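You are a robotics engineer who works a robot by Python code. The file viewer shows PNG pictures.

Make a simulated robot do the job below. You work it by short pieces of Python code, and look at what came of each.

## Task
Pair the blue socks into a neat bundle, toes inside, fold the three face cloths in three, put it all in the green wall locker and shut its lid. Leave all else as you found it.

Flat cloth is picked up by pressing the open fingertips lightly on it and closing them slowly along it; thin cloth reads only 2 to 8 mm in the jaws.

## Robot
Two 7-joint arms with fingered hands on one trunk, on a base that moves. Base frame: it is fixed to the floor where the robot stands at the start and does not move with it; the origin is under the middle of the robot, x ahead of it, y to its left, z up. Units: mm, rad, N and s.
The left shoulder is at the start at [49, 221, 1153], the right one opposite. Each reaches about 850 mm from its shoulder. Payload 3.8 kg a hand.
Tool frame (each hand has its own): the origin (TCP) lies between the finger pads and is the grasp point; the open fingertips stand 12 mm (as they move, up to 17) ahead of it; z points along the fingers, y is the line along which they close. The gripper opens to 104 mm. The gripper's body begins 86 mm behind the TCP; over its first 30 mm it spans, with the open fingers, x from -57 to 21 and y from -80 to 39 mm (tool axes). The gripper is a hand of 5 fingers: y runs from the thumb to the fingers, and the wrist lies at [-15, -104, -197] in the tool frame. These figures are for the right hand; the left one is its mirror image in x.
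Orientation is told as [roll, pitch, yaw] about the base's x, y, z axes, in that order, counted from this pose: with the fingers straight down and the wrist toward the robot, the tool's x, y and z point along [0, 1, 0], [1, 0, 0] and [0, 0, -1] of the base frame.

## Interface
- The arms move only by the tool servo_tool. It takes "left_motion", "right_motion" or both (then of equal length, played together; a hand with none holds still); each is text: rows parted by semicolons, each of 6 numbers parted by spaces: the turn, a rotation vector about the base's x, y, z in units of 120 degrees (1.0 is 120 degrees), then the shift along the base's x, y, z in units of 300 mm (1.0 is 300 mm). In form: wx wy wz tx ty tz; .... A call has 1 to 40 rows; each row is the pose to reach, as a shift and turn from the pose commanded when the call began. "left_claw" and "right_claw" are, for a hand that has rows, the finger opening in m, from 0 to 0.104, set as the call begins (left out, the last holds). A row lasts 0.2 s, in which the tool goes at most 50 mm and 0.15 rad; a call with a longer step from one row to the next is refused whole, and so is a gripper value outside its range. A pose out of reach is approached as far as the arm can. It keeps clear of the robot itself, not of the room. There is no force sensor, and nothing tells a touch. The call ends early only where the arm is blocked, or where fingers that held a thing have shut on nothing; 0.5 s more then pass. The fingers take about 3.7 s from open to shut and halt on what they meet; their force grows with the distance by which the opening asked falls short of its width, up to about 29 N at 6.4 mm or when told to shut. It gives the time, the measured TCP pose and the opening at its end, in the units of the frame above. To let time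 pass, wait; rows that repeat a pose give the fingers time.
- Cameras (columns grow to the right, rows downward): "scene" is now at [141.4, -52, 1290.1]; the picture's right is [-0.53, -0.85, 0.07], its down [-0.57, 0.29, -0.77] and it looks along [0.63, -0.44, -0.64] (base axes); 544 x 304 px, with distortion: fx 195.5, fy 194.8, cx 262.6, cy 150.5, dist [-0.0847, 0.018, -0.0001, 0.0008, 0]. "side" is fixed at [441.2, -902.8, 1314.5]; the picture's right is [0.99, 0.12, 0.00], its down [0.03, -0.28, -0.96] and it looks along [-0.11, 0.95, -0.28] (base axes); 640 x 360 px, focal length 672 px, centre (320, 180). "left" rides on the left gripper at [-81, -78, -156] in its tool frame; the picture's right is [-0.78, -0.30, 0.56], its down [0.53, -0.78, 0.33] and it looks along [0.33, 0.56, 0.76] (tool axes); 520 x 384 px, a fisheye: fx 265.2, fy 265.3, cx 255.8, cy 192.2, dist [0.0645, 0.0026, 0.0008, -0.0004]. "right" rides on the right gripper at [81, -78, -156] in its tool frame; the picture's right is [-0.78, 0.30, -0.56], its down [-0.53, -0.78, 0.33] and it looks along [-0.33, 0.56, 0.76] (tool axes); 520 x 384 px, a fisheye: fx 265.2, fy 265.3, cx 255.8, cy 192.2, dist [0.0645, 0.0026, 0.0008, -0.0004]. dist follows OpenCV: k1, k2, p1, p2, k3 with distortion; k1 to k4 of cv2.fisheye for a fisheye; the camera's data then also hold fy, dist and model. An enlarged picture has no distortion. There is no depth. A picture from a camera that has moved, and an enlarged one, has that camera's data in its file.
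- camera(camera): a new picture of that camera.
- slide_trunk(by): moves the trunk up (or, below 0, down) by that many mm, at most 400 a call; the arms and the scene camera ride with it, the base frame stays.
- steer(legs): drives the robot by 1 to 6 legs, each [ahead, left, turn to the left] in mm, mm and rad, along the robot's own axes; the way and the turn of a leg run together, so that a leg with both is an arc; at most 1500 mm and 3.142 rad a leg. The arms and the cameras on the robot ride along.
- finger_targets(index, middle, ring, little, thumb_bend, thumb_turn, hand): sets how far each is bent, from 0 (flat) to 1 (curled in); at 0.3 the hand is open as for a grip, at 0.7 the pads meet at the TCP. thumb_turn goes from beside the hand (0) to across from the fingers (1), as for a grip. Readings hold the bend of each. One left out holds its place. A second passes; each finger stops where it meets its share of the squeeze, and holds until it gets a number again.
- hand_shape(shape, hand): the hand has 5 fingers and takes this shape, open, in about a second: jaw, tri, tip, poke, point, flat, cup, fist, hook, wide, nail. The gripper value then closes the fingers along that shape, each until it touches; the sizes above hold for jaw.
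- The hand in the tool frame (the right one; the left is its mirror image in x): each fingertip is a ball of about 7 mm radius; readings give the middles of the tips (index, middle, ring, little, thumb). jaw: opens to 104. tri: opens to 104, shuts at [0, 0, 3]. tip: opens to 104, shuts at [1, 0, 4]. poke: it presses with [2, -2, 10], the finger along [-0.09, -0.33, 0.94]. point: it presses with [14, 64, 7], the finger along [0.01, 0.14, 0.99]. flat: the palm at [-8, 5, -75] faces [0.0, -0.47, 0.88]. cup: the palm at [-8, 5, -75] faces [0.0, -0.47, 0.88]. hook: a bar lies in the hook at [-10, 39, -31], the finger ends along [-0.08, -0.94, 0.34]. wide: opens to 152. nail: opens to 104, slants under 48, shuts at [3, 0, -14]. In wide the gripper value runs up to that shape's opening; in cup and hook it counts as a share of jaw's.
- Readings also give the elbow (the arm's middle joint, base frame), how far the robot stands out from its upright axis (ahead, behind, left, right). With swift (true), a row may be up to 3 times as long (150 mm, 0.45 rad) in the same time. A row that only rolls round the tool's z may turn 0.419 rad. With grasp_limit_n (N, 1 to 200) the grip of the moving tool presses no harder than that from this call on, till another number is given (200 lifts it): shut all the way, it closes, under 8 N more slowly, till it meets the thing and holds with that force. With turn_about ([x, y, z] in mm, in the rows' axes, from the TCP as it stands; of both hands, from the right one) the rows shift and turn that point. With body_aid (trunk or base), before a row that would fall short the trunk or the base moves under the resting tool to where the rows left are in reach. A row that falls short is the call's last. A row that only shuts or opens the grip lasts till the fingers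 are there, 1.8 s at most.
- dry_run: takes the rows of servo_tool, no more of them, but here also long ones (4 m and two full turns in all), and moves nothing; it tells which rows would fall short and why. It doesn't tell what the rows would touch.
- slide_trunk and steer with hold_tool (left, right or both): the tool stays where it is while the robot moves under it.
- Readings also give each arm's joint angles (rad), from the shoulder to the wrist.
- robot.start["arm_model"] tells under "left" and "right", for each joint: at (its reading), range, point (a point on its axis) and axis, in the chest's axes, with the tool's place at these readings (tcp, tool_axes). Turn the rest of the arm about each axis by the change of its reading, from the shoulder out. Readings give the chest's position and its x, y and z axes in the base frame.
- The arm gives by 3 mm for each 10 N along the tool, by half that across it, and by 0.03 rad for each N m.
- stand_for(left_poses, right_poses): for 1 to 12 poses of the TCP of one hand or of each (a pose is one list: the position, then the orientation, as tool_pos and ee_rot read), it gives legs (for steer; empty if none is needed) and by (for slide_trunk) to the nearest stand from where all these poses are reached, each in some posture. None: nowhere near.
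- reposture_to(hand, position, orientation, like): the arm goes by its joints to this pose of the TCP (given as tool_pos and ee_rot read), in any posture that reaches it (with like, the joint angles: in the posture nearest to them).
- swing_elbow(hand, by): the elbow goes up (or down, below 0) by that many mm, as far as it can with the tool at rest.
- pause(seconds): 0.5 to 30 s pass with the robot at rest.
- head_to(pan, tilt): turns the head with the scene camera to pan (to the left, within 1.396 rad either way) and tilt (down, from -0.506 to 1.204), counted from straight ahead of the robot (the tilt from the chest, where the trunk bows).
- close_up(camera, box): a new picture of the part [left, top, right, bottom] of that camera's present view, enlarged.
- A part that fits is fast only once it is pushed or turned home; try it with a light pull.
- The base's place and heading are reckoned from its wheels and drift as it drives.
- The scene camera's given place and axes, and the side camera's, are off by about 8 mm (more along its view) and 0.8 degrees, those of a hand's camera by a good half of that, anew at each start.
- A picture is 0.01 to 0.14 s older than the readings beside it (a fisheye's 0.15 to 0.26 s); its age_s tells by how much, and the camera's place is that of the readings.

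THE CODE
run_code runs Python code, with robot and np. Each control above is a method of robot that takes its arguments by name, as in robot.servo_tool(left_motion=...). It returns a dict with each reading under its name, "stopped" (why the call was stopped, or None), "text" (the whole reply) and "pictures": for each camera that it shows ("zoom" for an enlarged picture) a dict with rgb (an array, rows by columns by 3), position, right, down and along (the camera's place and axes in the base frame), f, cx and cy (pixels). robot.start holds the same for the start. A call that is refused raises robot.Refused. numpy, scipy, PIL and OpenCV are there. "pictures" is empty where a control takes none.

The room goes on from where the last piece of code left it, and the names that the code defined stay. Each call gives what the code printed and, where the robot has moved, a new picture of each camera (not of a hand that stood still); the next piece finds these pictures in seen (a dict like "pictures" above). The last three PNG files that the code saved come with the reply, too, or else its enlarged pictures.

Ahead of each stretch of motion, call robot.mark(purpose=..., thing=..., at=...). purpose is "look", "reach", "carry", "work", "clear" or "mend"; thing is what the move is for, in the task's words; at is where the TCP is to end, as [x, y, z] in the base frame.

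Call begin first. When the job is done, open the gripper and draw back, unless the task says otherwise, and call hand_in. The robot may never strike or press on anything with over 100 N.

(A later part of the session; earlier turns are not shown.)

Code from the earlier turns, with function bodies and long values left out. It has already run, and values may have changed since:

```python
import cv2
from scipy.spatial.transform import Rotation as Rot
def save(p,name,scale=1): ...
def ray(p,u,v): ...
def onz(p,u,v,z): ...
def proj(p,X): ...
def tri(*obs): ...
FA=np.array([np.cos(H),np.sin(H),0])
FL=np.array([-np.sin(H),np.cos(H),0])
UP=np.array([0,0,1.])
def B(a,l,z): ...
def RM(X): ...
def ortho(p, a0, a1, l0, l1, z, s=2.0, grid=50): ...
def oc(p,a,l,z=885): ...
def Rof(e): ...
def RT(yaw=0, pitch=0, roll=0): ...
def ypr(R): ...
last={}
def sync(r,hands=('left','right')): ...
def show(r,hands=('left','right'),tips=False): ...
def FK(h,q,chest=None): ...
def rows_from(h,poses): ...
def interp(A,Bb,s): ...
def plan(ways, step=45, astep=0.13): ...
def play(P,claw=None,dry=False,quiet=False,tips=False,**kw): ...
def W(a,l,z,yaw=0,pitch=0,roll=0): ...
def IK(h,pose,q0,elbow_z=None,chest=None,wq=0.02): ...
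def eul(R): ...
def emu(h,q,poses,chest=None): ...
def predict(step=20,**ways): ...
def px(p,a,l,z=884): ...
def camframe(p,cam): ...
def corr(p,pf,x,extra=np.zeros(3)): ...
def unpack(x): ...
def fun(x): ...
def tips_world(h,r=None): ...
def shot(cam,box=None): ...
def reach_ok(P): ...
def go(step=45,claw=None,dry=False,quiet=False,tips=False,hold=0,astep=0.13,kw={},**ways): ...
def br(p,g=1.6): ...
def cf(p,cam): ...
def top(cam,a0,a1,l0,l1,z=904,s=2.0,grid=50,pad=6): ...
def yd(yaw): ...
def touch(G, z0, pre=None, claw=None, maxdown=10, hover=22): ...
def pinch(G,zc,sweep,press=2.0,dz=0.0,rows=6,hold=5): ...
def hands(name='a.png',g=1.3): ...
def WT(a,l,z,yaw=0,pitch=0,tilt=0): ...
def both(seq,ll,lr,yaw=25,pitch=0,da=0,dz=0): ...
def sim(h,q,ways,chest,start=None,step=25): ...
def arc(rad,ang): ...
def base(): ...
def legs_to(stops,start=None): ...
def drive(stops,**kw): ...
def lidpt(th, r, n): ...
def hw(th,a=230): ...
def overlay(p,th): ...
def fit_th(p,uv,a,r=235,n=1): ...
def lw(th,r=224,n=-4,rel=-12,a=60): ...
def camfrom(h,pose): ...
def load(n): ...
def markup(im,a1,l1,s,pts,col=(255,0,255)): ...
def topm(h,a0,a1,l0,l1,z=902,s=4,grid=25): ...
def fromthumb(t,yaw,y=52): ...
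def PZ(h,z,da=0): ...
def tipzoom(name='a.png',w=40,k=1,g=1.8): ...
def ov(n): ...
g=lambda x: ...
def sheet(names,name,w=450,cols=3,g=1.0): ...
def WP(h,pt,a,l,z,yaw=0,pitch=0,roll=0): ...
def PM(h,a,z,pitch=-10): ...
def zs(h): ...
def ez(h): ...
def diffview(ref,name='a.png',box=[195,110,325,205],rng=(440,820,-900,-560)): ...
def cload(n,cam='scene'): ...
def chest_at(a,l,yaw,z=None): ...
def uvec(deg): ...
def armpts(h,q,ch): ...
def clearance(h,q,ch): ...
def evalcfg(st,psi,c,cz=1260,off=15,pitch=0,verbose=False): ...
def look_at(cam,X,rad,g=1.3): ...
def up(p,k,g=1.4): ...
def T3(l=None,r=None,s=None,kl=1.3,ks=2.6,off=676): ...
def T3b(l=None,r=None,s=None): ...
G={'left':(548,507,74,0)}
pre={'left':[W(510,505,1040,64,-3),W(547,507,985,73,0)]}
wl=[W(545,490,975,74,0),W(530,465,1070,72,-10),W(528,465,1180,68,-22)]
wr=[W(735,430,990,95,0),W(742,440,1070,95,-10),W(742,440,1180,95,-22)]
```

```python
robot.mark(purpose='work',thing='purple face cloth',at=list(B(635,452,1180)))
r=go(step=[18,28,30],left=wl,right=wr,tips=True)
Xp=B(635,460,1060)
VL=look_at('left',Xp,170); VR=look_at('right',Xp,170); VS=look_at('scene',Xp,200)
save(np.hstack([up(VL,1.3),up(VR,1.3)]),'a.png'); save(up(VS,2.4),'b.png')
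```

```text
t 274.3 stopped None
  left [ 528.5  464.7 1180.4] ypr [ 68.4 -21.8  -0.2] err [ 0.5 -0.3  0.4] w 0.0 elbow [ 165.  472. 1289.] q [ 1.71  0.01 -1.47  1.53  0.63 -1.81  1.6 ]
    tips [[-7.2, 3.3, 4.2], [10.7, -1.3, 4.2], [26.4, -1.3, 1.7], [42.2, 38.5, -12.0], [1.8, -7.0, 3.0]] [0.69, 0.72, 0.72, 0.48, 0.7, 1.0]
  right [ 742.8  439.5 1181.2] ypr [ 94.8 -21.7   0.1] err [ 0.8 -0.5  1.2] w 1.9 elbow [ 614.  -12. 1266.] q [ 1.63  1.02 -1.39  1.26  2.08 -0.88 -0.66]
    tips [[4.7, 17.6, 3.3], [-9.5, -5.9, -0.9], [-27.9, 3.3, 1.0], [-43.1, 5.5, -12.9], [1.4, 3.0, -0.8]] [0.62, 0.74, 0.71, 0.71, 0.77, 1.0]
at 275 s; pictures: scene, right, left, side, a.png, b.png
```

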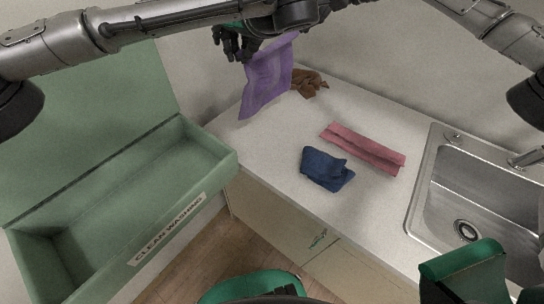

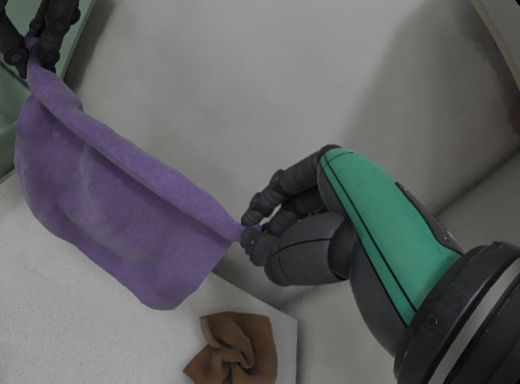

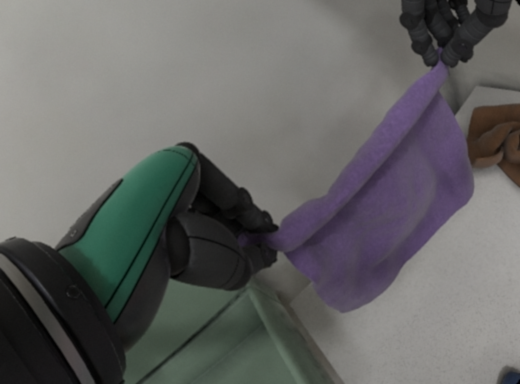

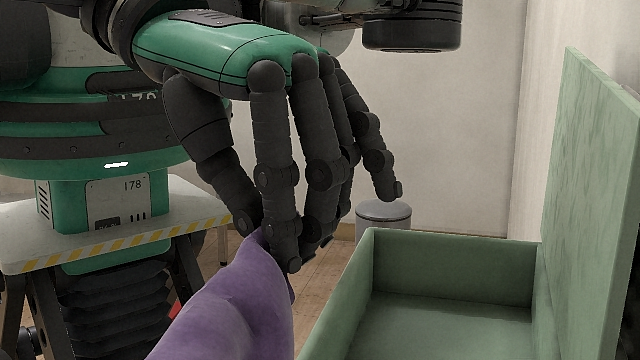

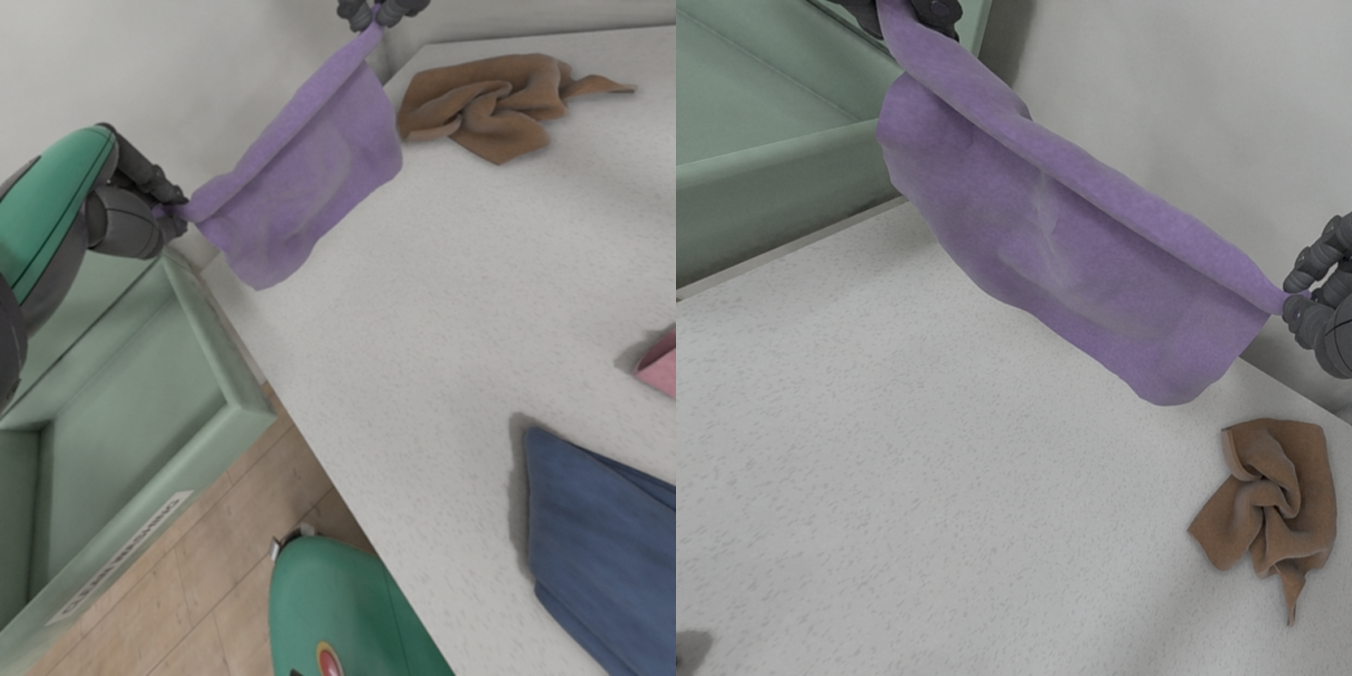

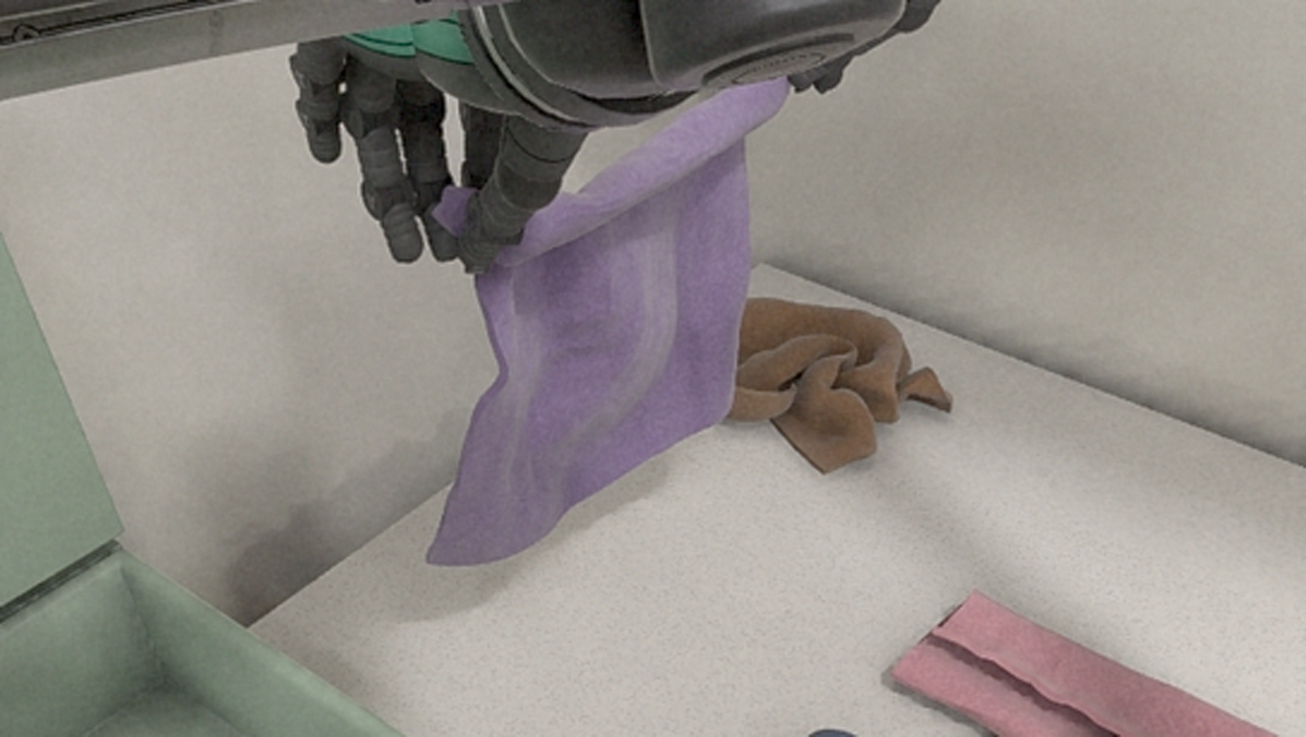

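```python
print('BL',T3b((258,289),None,(428,560)))
print('BR',T3b((398,175),(1168,404),(727,421)), T3b(None,(1168,404),(727,421)))
save(up(look_at('scene',B(635,455,1130),110),2.4),'a.png')
save(np.hstack([up(look_at('left',B(560,462,1165),60,),1.3),up(look_at('right',B(710,442,1165),60),1.3)]),'b.png')
save(up(shot('side',[100,190,400,360]),2.0),'c.png')
```

```text
BL (array([517.1, 484.8, 994.3]), [11.8, 11.8])
BR (array([743.9, 462.4, 979.9]), [7.4, 8.3, 5.0]) (array([748.5, 464.7, 980.1]), [5.6, 5.6])
at 278 s; pictures: a.png, b.png, c.png
```

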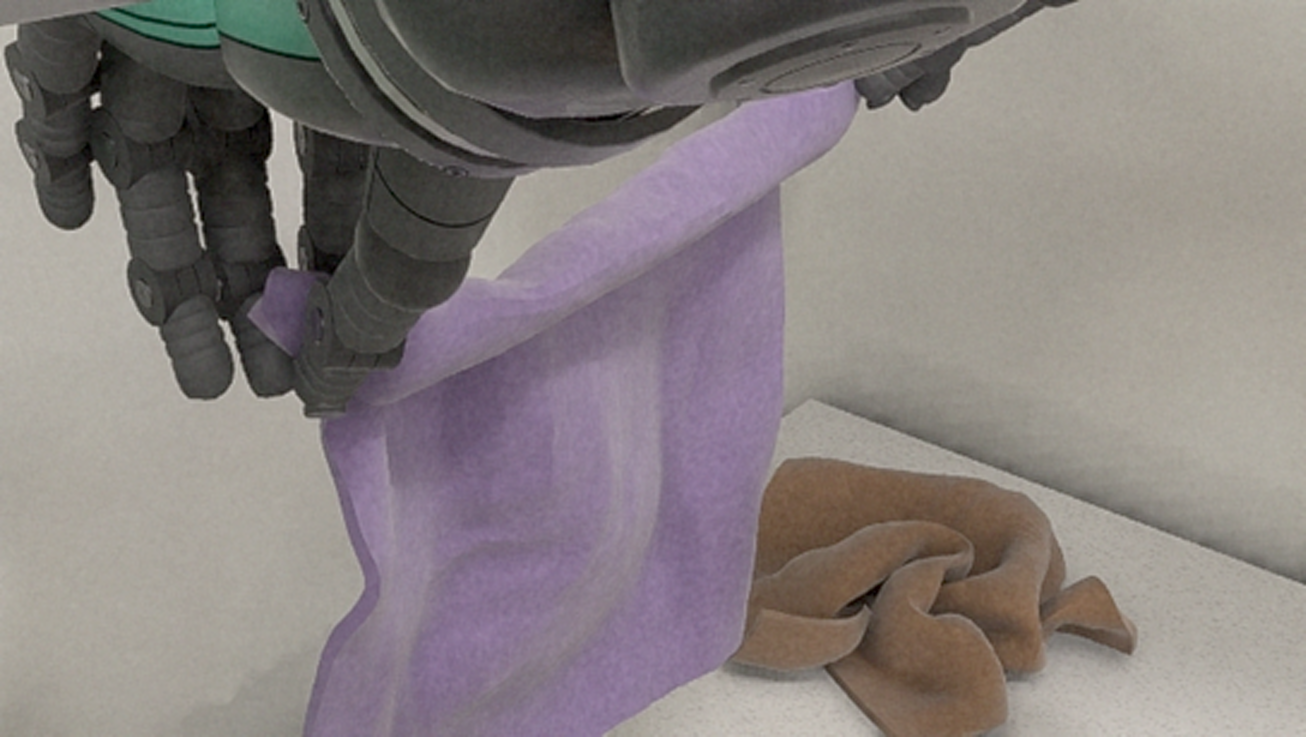

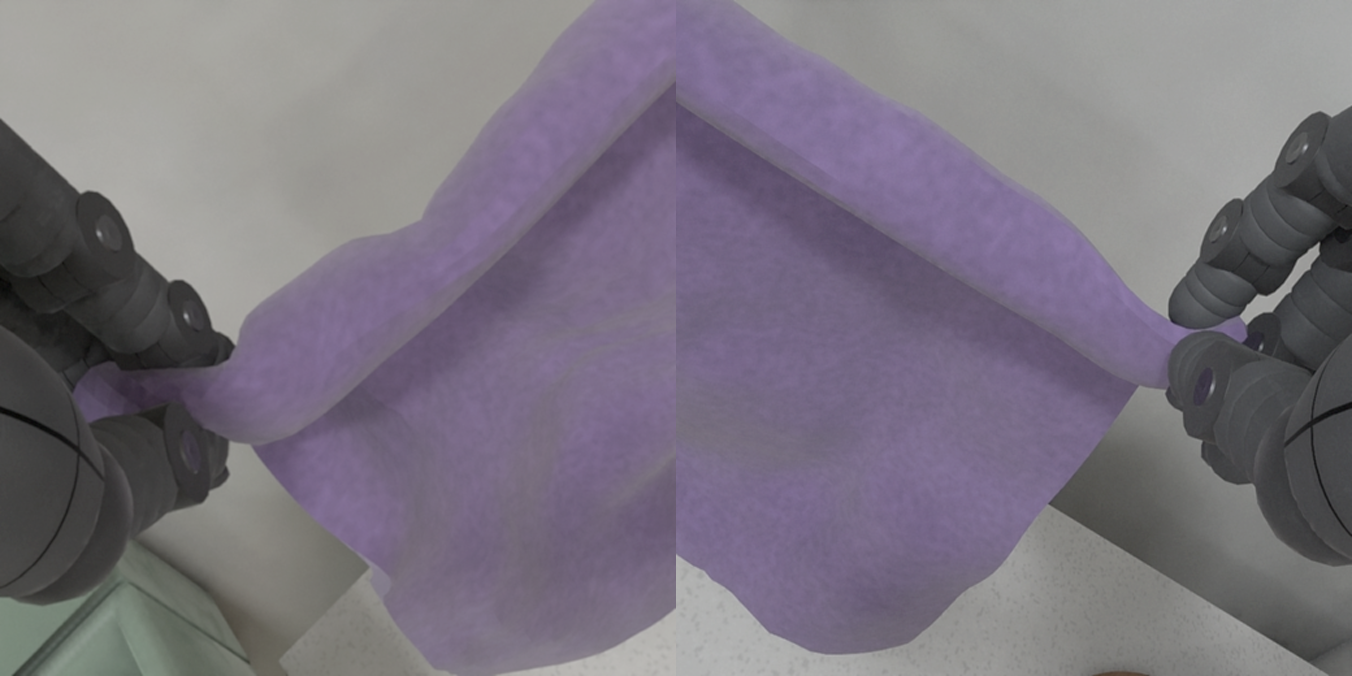

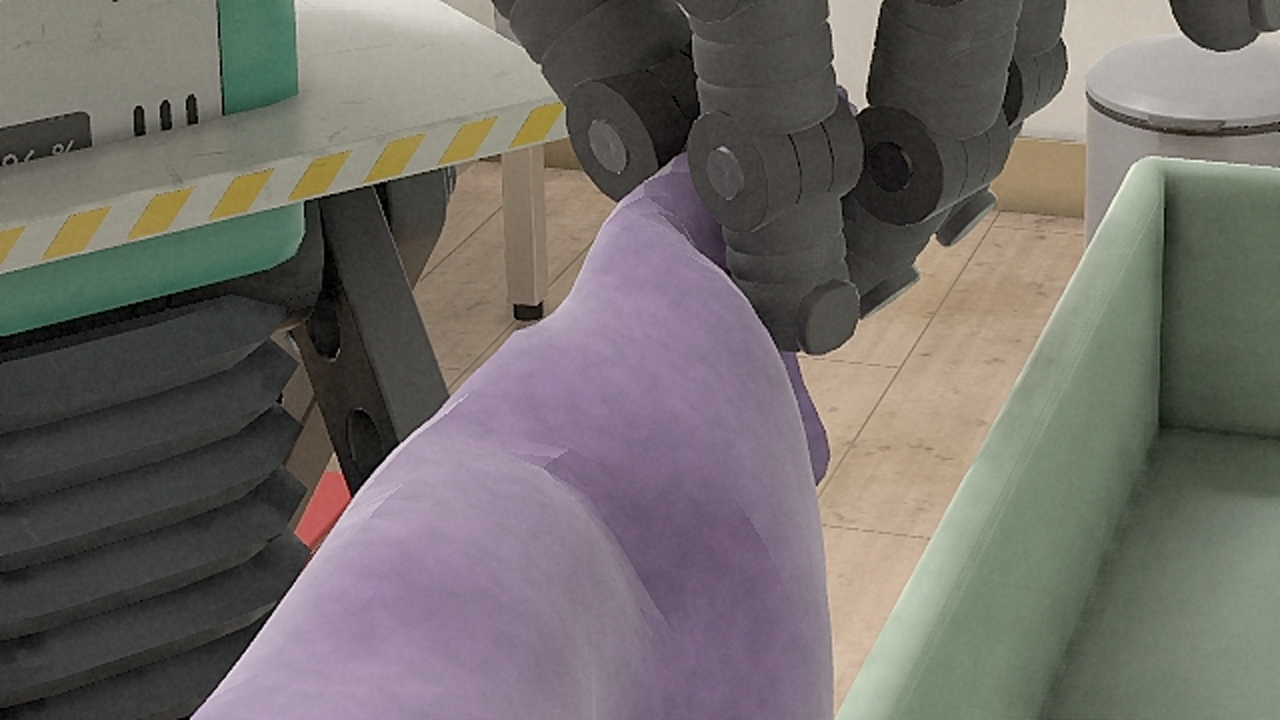

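```python
def pair(c,psi,u,z,tilt=0,sep=215,off=(14,10),dz=0,pitch=0):
    f=uvec(psi); g=uvec(psi+90); out={}
    Rt=Rot.from_rotvec((g[0]*FA+g[1]*FL)*np.radians(tilt)).as_matrix()
    for h,s,o in (('left',1,off[0]),('right',-1,off[1])):
        x=np.array(c,float)+f*u+g*s*sep/2
        out[h]=(B(x[0],x[1],z+s*dz/2),Rt@RT(psi-s*o,pitch))
    return out
def ways_of(lst): return {h:[p[h] for p in lst] for h in ('left','right')}
for st in [(130,108,53),(138,150,53),(138,165,50),(138,150,57)]:
    ch=chest_at(*st); print(st)
    for nm,p in (('touch',pair((632,470),83,80,1110,-20)),('near',pair((632,470),83,-85,965,-5)),('fold',pair((632,470),83,-10,940,22)),('brush',pair((632,470),83,30,940,10)),('far',pair((632,470),83,70,920,2)),('back',pair((632,470),83,-75,940,-25))):
        s=nm.ljust(6)
        for h in p:
            q,e,el=IK(h,p[h],last[h+'_joint angles'],chest=ch); s+=f' | {h} e{e:.0f} clr{clearance(h,q,ch):.0f} q2 {q[1]:.2f} q4 {q[3]:.2f} q6 {q[5]:.2f}'
        print(s)
```

```text
(130, 108, 53)
touch  | left e0 clr95 q2 0.06 q4 1.30 q6 -1.59 | right e0 clr175 q2 0.69 q4 0.92 q6 -0.75
near   | left e0 clr42 q2 -0.06 q4 1.44 q6 -1.69 | right e0 clr265 q2 1.12 q4 1.41 q6 -0.70
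fold   | left e0 clr30 q2 0.03 q4 1.09 q6 -1.43 | right e5 clr204 q2 0.25 q4 0.19 q6 -1.26
brush  | left e0 clr30 q2 0.03 q4 1.09 q6 -1.38 | right e3 clr183 q2 0.26 q4 0.19 q6 -1.09
far    | left e0 clr24 q2 0.01 q4 1.00 q6 -1.29 | right e13 clr163 q2 0.24 q4 0.19 q6 -0.91
back   | left e0 clr35 q2 -0.19 q4 1.36 q6 -1.78 | right e0 clr263 q2 1.17 q4 1.44 q6 -0.40
(138, 150, 53)
touch  | left e0 clr57 q2 0.04 q4 1.41 q6 -1.69 | right e0 clr175 q2 0.88 q4 1.17 q6 -0.71
near   | left e0 clr42 q2 -0.12 q4 1.49 q6 -1.77 | right e0 clr265 q2 1.26 q4 1.56 q6 -0.68
fold   | left e0 clr30 q2 0.04 q4 1.24 q6 -1.48 | right e0 clr200 q2 0.60 q4 0.78 q6 -1.17
brush  | left e0 clr30 q2 0.05 q4 1.24 q6 -1.46 | right e0 clr181 q2 0.63 q4 0.81 q6 -0.98
far    | left e0 clr24 q2 0.04 q4 1.16 q6 -1.38 | right e0 clr154 q2 0.52 q4 0.63 q6 -0.86
back   | left e0 clr35 q2 -0.25 q4 1.39 q6 -1.86 | right e0 clr263 q2 1.31 q4 1.57 q6 -0.37
(138, 165, 50)
touch  | left e0 clr36 q2 0.09 q4 1.48 q6 -1.76 | right e0 clr175 q2 0.83 q4 1.16 q6 -0.72
near   | left e0 clr42 q2 -0.10 q4 1.53 q6 -1.81 | right e0 clr265 q2 1.21 q4 1.54 q6 -0.69
fold   | left e0 clr30 q2 0.10 q4 1.32 q6 -1.51 | right e0 clr200 q2 0.56 q4 0.77 q6 -1.17
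brush  | left e0 clr30 q2 0.11 q4 1.33 q6 -1.49 | right e0 clr181 q2 0.58 q4 0.80 q6 -0.99
far    | left e0 clr24 q2 0.10 q4 1.26 q6 -1.43 | right e0 clr154 q2 0.47 q4 0.61 q6 -0.88
back   | left e0 clr35 q2 -0.24 q4 1.41 q6 -1.91 | right e0 clr263 q2 1.26 q4 1.55 q6 -0.40
(138, 150, 57)
touch  | left e0 clr72 q2 -0.05 q4 1.34 q6 -1.65 | right e0 clr175 q2 1.01 q4 1.27 q6 -0.69
near   | left e0 clr42 q2 -0.19 q4 1.44 q6 -1.73 | right e0 clr265 q2 1.38 q4 1.62 q6 -0.65
fold   | left e0 clr30 q2 -0.06 q4 1.15 q6 -1.46 | right e0 clr200 q2 0.76 q4 0.93 q6 -1.14
brush  | left e0 clr30 q2 -0.05 q4 1.15 q6 -1.43 | right e0 clr181 q2 0.78 q4 0.95 q6 -0.95
far    | left e0 clr24 q2 -0.07 q4 1.07 q6 -1.34 | right e0 clr154 q2 0.69 q4 0.81 q6 -0.82
back   | left e0 clr35 q2 -0.32 q4 1.34 q6 -1.82 | right e0 clr263 q2 1.43 q4 1.62 q6 -0.33
at 278 s; pictures: none, as the robot has not moved
```

```python
robot.mark(purpose='work',thing='purple face cloth',at=list(B(622,395,975)))
r=drive([(138,152,53)])
CP=(634,470); PSI=83
def PP(u,z,tilt=0,sep=216,**k): return pair(CP,PSI,u,z,tilt,sep,**k)
w=ways_of([PP(78,1135,-20),PP(72,1095,-18),PP(40,1062,-14),PP(-15,1015,-8),PP(-55,985,-4)])
predict(**w)
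r=go(step=[25,16,18,20,20],tips=True,**w)
Xp=B(635,480,930)
VL=look_at('left',Xp,170); VR=look_at('right',Xp,170); VS=look_at('scene',Xp,170)
save(np.hstack([up(VL,1.3),up(VR,1.3)]),'a.png'); save(up(VS,2.4),'b.png')
save(np.hstack([ortho(VL,470,810,330,640,906,2.1,25),ortho(VR,470,810,330,640,906,2.1,25)]),'c.png')
```

```text
t 279.2 stopped None
  left [ 536.3  511.3 1179.8] ypr [ 68.5 -21.7  -0.2] err [0. 0. 0.] w 0.0 elbow [ 173.  518. 1289.] q [ 1.71  0.01 -1.47  1.52  0.63 -1.81  1.6 ]
  right [ 750.5  486.5 1180.1] ypr [ 94.9 -21.8   0.1] err [0. 0. 0.] w 1.9 elbow [ 623.   35. 1266.] q [ 1.62  1.02 -1.39  1.26  2.08 -0.88 -0.66]
base [142.9 152.6  52.7] [680.0, 380.0, 320.0, 520.0]
left end q [ 1.38 -0.07 -1.6   1.48  0.65 -1.74  1.79] elbow [ 187.  496. 1191.] min z 1191.0 l range 496.0 524.0 max q2 0.03 q6 -1.79 q4 1.5
right end q [ 1.45  1.17 -1.6   1.48  1.89 -0.74 -0.58] elbow [ 619.   -9. 1235.] min z 1235.0 l range -9.0 75.0 max q2 1.17 q6 -0.84 q4 1.48
t 283.3 stopped None
  left [519.7 426.4 985.2] ypr [69.  -3.8  0.9] err [-0.4 -2.2  0.2] w 0.0 elbow [ 187.  494. 1187.] q [ 1.37 -0.07 -1.58  1.49  0.64 -1.75  1.78]
    tips [[-6.7, 3.2, 4.2], [10.7, -1.3, 4.2], [26.4, -1.3, 1.7], [42.2, 38.5, -12.0], [1.8, -7.0, 3.0]] [0.69, 0.72, 0.72, 0.48, 0.7, 1.0]
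  right [734.3 401.4 985.4] ypr [93.3 -4.  -0.6] err [-0.2 -0.9  0.4] w 1.9 elbow [ 619.  -11. 1232.] q [ 1.44  1.17 -1.57  1.48  1.88 -0.76 -0.58]
    tips [[5.0, 17.1, 4.0], [-9.7, -7.1, -1.4], [-27.9, 3.3, 1.0], [-43.1, 5.5, -12.9], [1.4, 3.0, -0.8]] [0.62, 0.74, 0.71, 0.71, 0.77, 1.0]
at 283 s; pictures: scene, right, left, side, a.png, b.png, c.png
```

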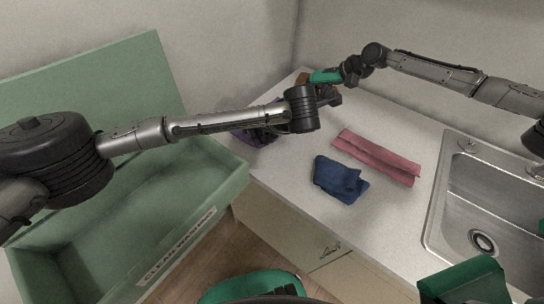

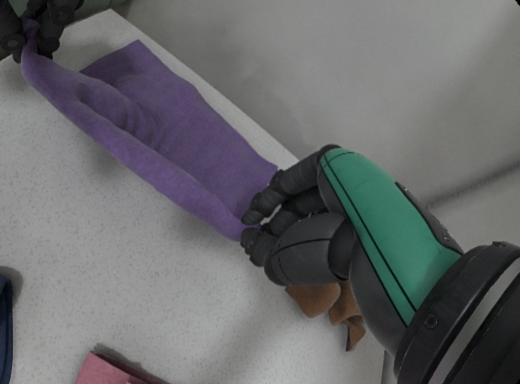

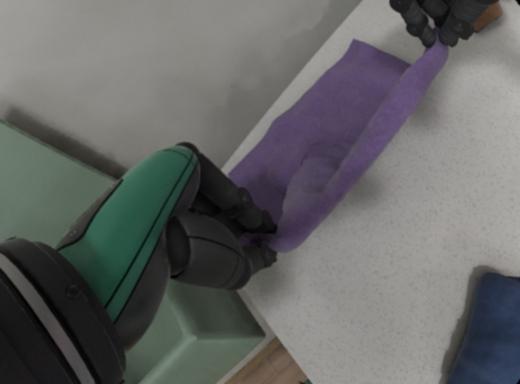

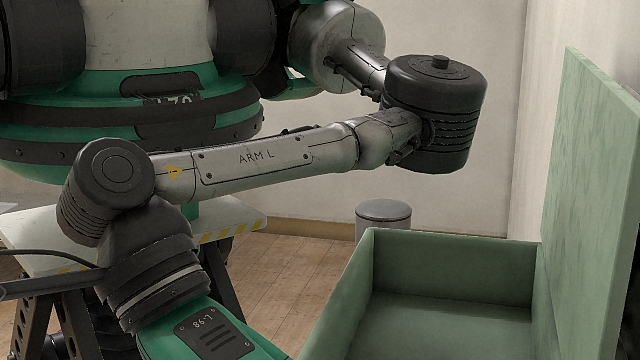

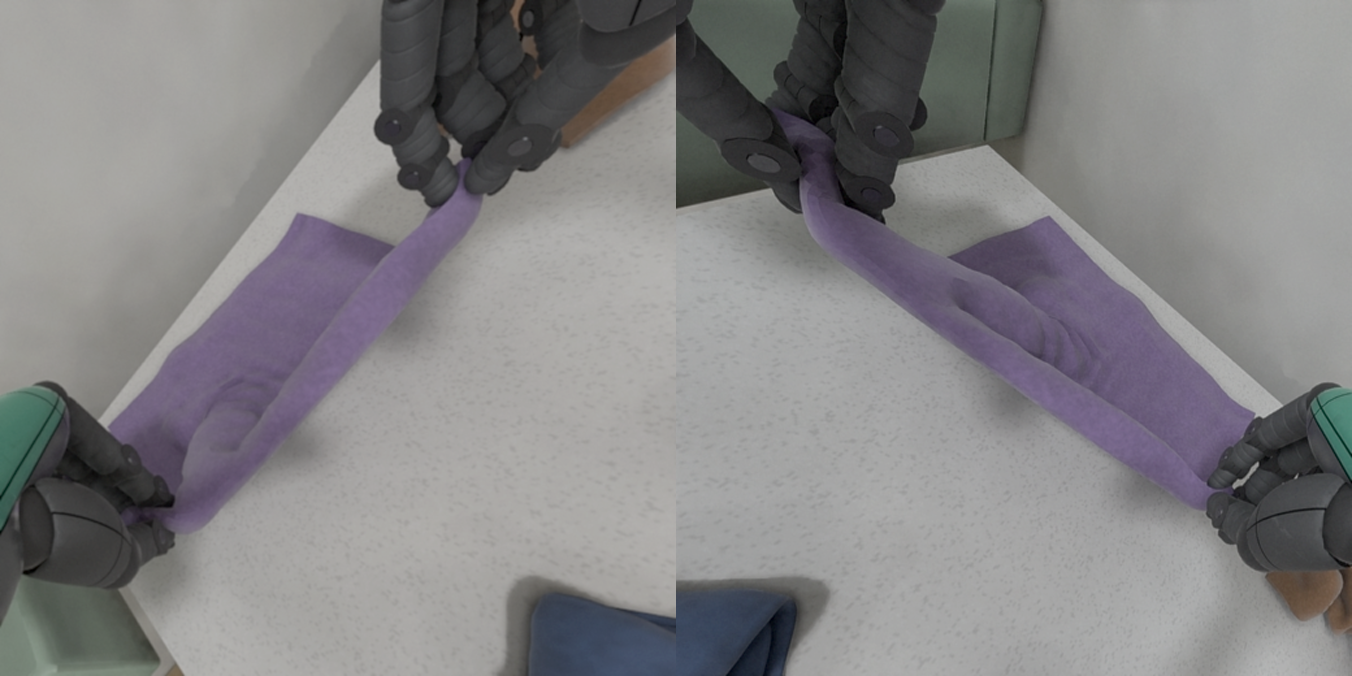

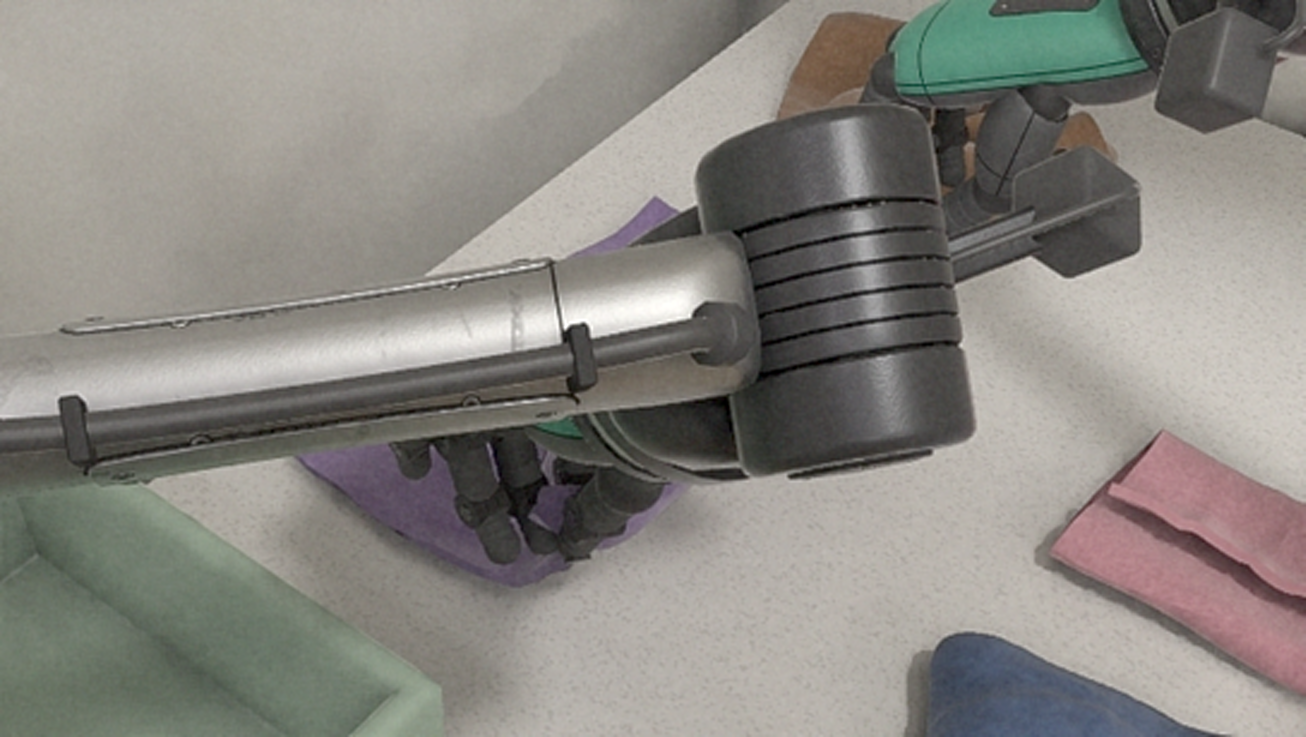

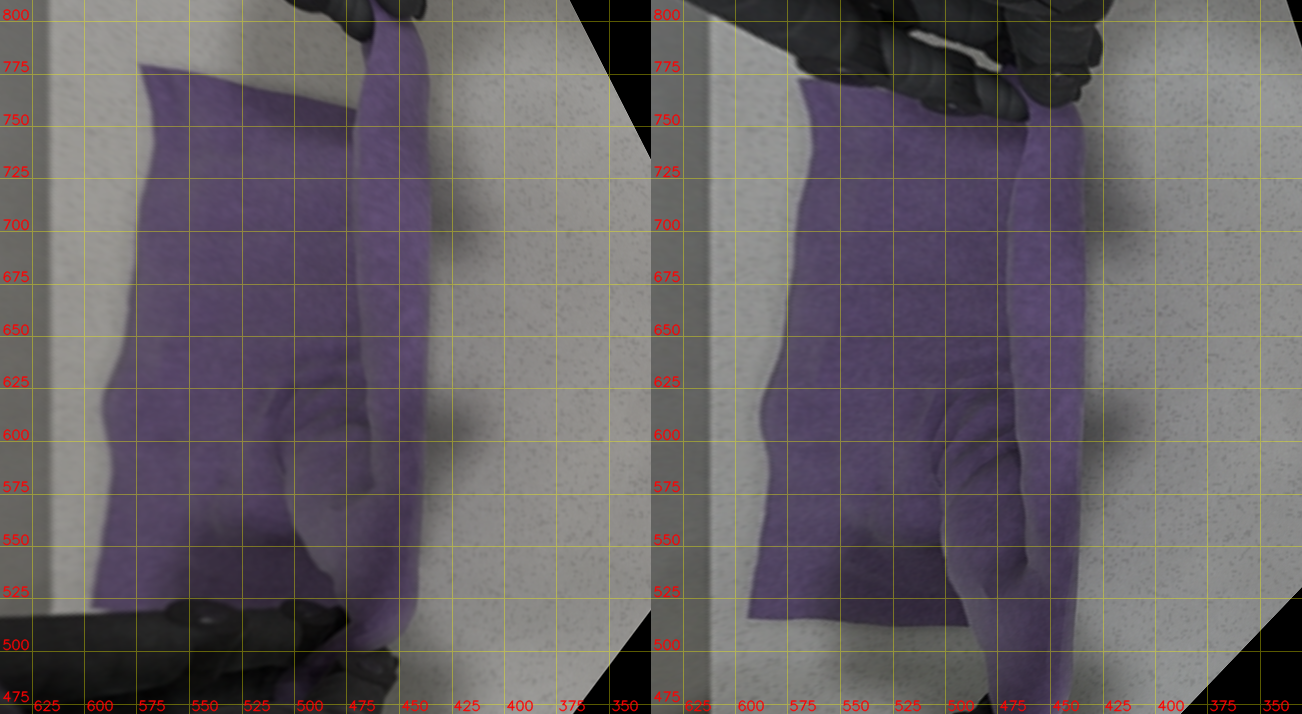

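```python
w=ways_of([PP(-90,965,-2),PP(-120,950,0)])
predict(**w)
r=go(step=16,tips=True,**w)
Xp=B(635,470,920)
VL=look_at('left',Xp,190); VR=look_at('right',Xp,190)
def orthoR(p,c,psi,u0,u1,v0,v1,z,s=2.0,grid=25):
    f=uvec(psi); g=uvec(psi+90)
    U,V=np.meshgrid(np.arange(u1,u0,-1/s),np.arange(v1,v0,-1/s),indexing='ij')
    A_=c[0]+U*f[0]+V*g[0]; L_=c[1]+U*f[1]+V*g[1]
    X=A_[...,None]*FA+L_[...,None]*FL+z*UP
    uv=proj(p,X.reshape(-1,3)).reshape(U.shape+(2,)).astype(np.float32); uv[((X-p['position'])@p['along'])<1]=-100
    im=cv2.remap(np.ascontiguousarray(br(p,1.3)),uv[...,0],uv[...,1],cv2.INTER_CUBIC); ov=im.copy()
    us=range(int(np.ceil(u0/grid))*grid,int(u1)+1,grid); vs=range(int(np.ceil(v0/grid))*grid,int(v1)+1,grid)
    for u in us: y=int(round((u1-u)*s)); cv2.line(ov,(0,y),(im.shape[1],y),(255,255,0),1)
    for v in vs: x=int(round((v1-v)*s)); cv2.line(ov,(x,0),(x,im.shape[0]),(255,255,0),1)
    im=cv2.addWeighted(ov,0.3,im,0.7,0)
    for u in us: cv2.putText(im,str(u),(2,int((u1-u)*s)-2),cv2.FONT_HERSHEY_SIMPLEX,0.42,(255,0,0),1,cv2.LINE_AA)
    for v in vs: cv2.putText(im,str(v),(int((v1-v)*s)+2,im.shape[0]-4),cv2.FONT_HERSHEY_SIMPLEX,0.42,(255,0,0),1,cv2.LINE_AA)
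    return im
def UV(X):
    x=RM(X); d=x[:2]-np.array(CP); return np.round([d@uvec(PSI),d@uvec(PSI+90),x[2]],1)
def tv(name='c.png',z=906,cams=('left','right'),rng=(-160,140,-165,165),s=2.1):
    ims=[]
    for c in cams:
        p=shot(c) if c!='scene' else look_at('scene',B(CP[0],CP[1],z),190)
        im=orthoR(p,CP,PSI,*rng,z,s)
        for h in ('left','right'):
            for X in tips_world(h):
                u,v,_=UV(X); cv2.circle(im,(int((rng[3]-v)*s),int((rng[1]-u)*s)),int(7*s),(0,255,255),1)
        ims.append(im)
    save(np.hstack(ims),name)
tv()
save(np.hstack([up(VL,1.3),up(VR,1.3)]),'a.png')
```

```text
left end q [ 1.28 -0.16 -1.62  1.49  0.63 -1.77  1.88] elbow [ 198.  470. 1164.] min z 1164.0 l range 470.0 491.0 max q2 -0.09 q6 -1.77 q4 1.49
right end q [ 1.38  1.32 -1.61  1.6   1.87 -0.74 -0.61] elbow [ 609.  -52. 1233.] min z 1232.0 l range -52.0 -18.0 max q2 1.32 q6 -0.75 q4 1.6
t 285.1 stopped None
  left [512.2 362.6 950.5] ypr [69.1 -0.1  0.1] err [ 0.1 -1.4  0.5] w 0.0 elbow [ 199.  469. 1166.] q [ 1.29 -0.16 -1.62  1.49  0.64 -1.77  1.89]
    tips [[-6.7, 3.2, 4.2], [10.7, -1.3, 4.2], [26.4, -1.3, 1.7], [42.2, 38.5, -12.0], [1.6, -8.0, 3.2]] [0.69, 0.72, 0.72, 0.48, 0.7, 1.0]
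  right [726.5 336.2 950.2] ypr [92.8 -0.1  0.1] err [-0.  -1.5  0.2] w 1.9 elbow [ 608.  -54. 1233.] q [ 1.37  1.32 -1.59  1.6   1.86 -0.74 -0.6 ]
    tips [[5.0, 17.1, 4.0], [-9.7, -7.1, -1.4], [-27.9, 3.3, 1.0], [-43.1, 5.5, -12.9], [1.4, 3.0, -0.8]] [0.62, 0.74, 0.71, 0.71, 0.77, 1.0]
at 285 s; pictures: scene, right, left, side, c.png, a.png
```

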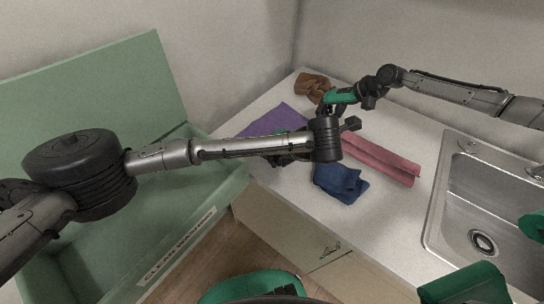

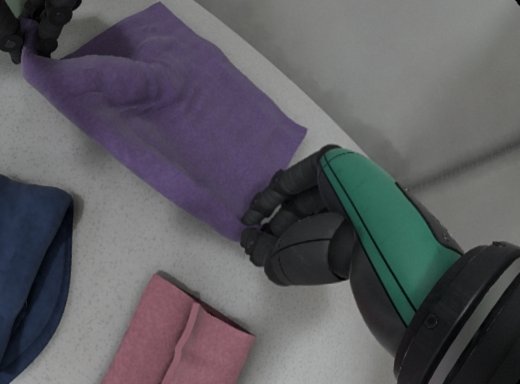

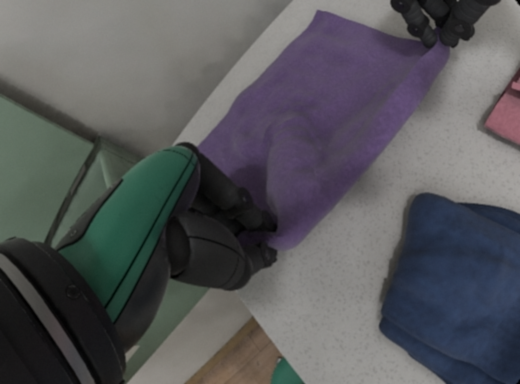

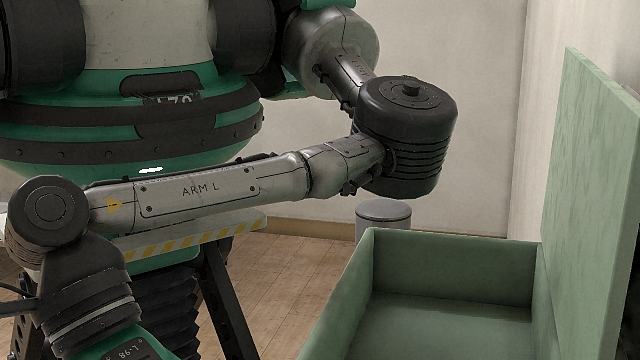

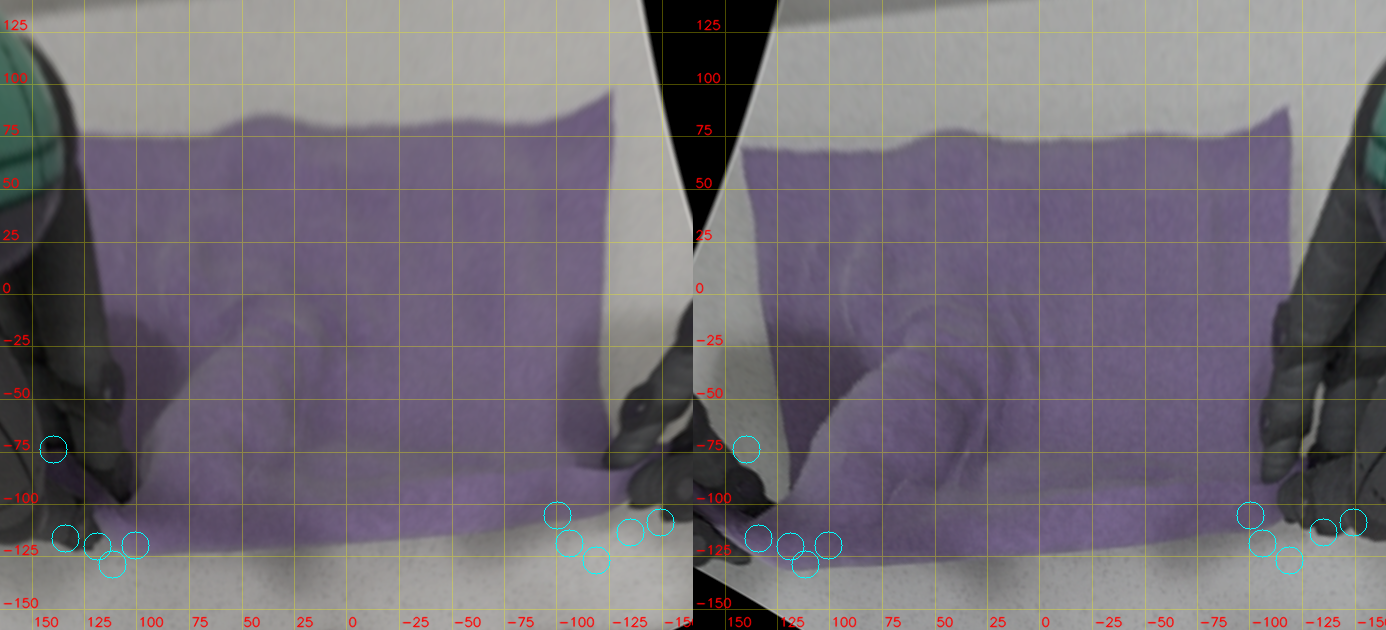

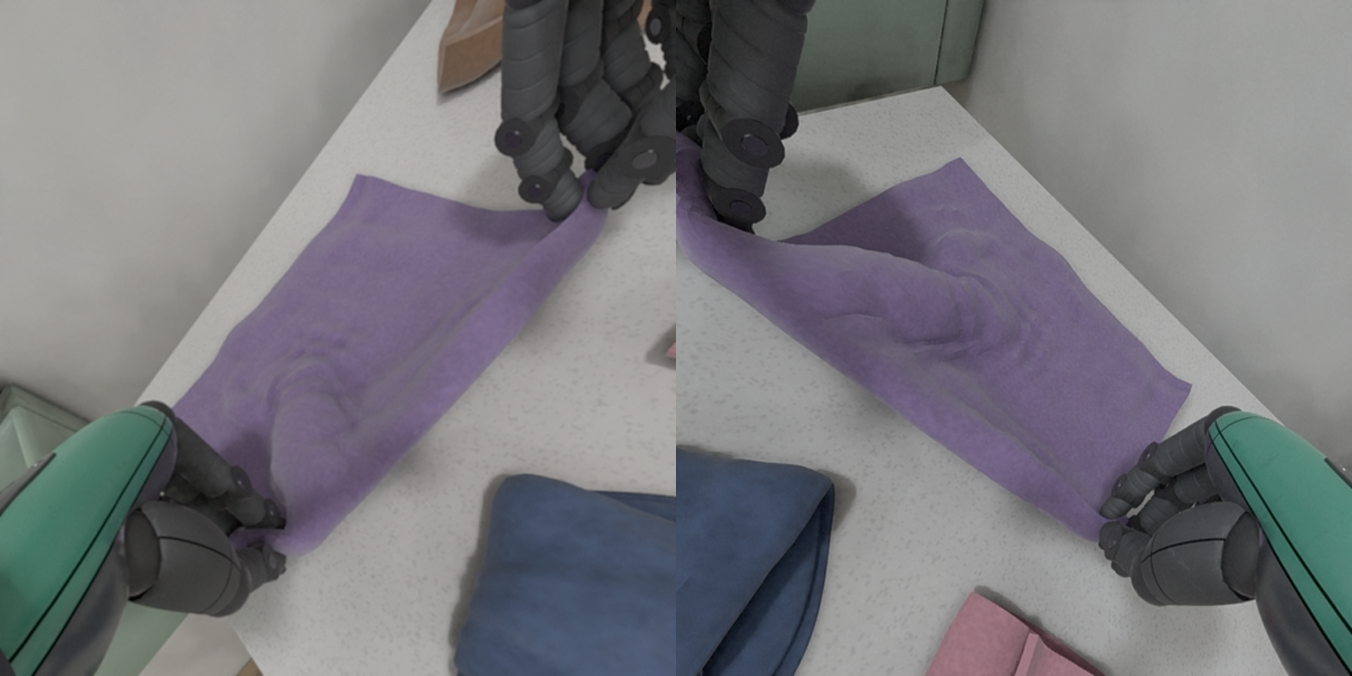

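```python
def PP2(u,z,tilt=0,sep=216,du=0,dv=0,**k):
    p=pair(CP,PSI,u,z,tilt,sep,**k); f=uvec(PSI); g=uvec(PSI+90); F=f[0]*FA+f[1]*FL; Gv=g[0]*FA+g[1]*FL
    return {h:(p[h][0]+F*s*du/2+Gv*dv,p[h][1]) for h,s in (('left',1),('right',-1))}
w=ways_of([PP2(-103,964,6,218,-2,2),PP2(-80,966,13,220,-5,4),PP2(-58,954,18,220,-9,5),PP2(-45,940,15,220,-12,6)])
predict(**w)
r=go(step=16,tips=True,**w)
Xp=B(635,440,920)
VL=look_at('left',Xp,170); VR=look_at('right',Xp,170)
tv()
save(np.hstack([up(VL,1.3),up(VR,1.3)]),'a.png')
```

```text
left end q [ 1.25  0.03 -1.47  1.42  0.8  -1.57  1.65] elbow [ 159.  509. 1157.] min z 1157.0 l range 479.0 509.0 max q2 0.03 q6 -1.75 q4 1.51
right end q [ 1.45  0.86 -1.61  1.14  1.76 -1.04 -0.48] elbow [ 618.   79. 1222.] min z 1222.0 l range -37.0 79.0 max q2 1.26 q6 -1.11 q4 1.56
t 287.2 stopped None
  left [512.8 431.7 940.5] ypr [68.8 14.7 -3.6] err [ 0.1 -1.9  0.5] w 0.0 elbow [ 160.  510. 1162.] q [ 1.27  0.03 -1.49  1.42  0.83 -1.56  1.67]
    tips [[-7.2, 3.5, 4.3], [10.7, -1.3, 4.2], [26.4, -1.3, 1.7], [42.2, 38.5, -12.0], [1.6, -8.0, 3.2]] [0.69, 0.72, 0.72, 0.48, 0.7, 1.0]
  right [732.1 417.4 940.7] ypr [93.2 14.9  2.4] err [-0.4 -1.2  0.7] w 1.9 elbow [ 618.   77. 1224.] q [ 1.46  0.87 -1.63  1.16  1.77 -1.03 -0.47]
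    tips [[5.0, 17.1, 4.0], [-9.7, -7.1, -1.4], [-27.9, 3.3, 1.0], [-43.1, 5.5, -12.9], [1.4, 3.0, -0.8]] [0.62, 0.74, 0.71, 0.71, 0.78, 1.0]
at 287 s; pictures: scene, right, left, side, c.png, a.png
```

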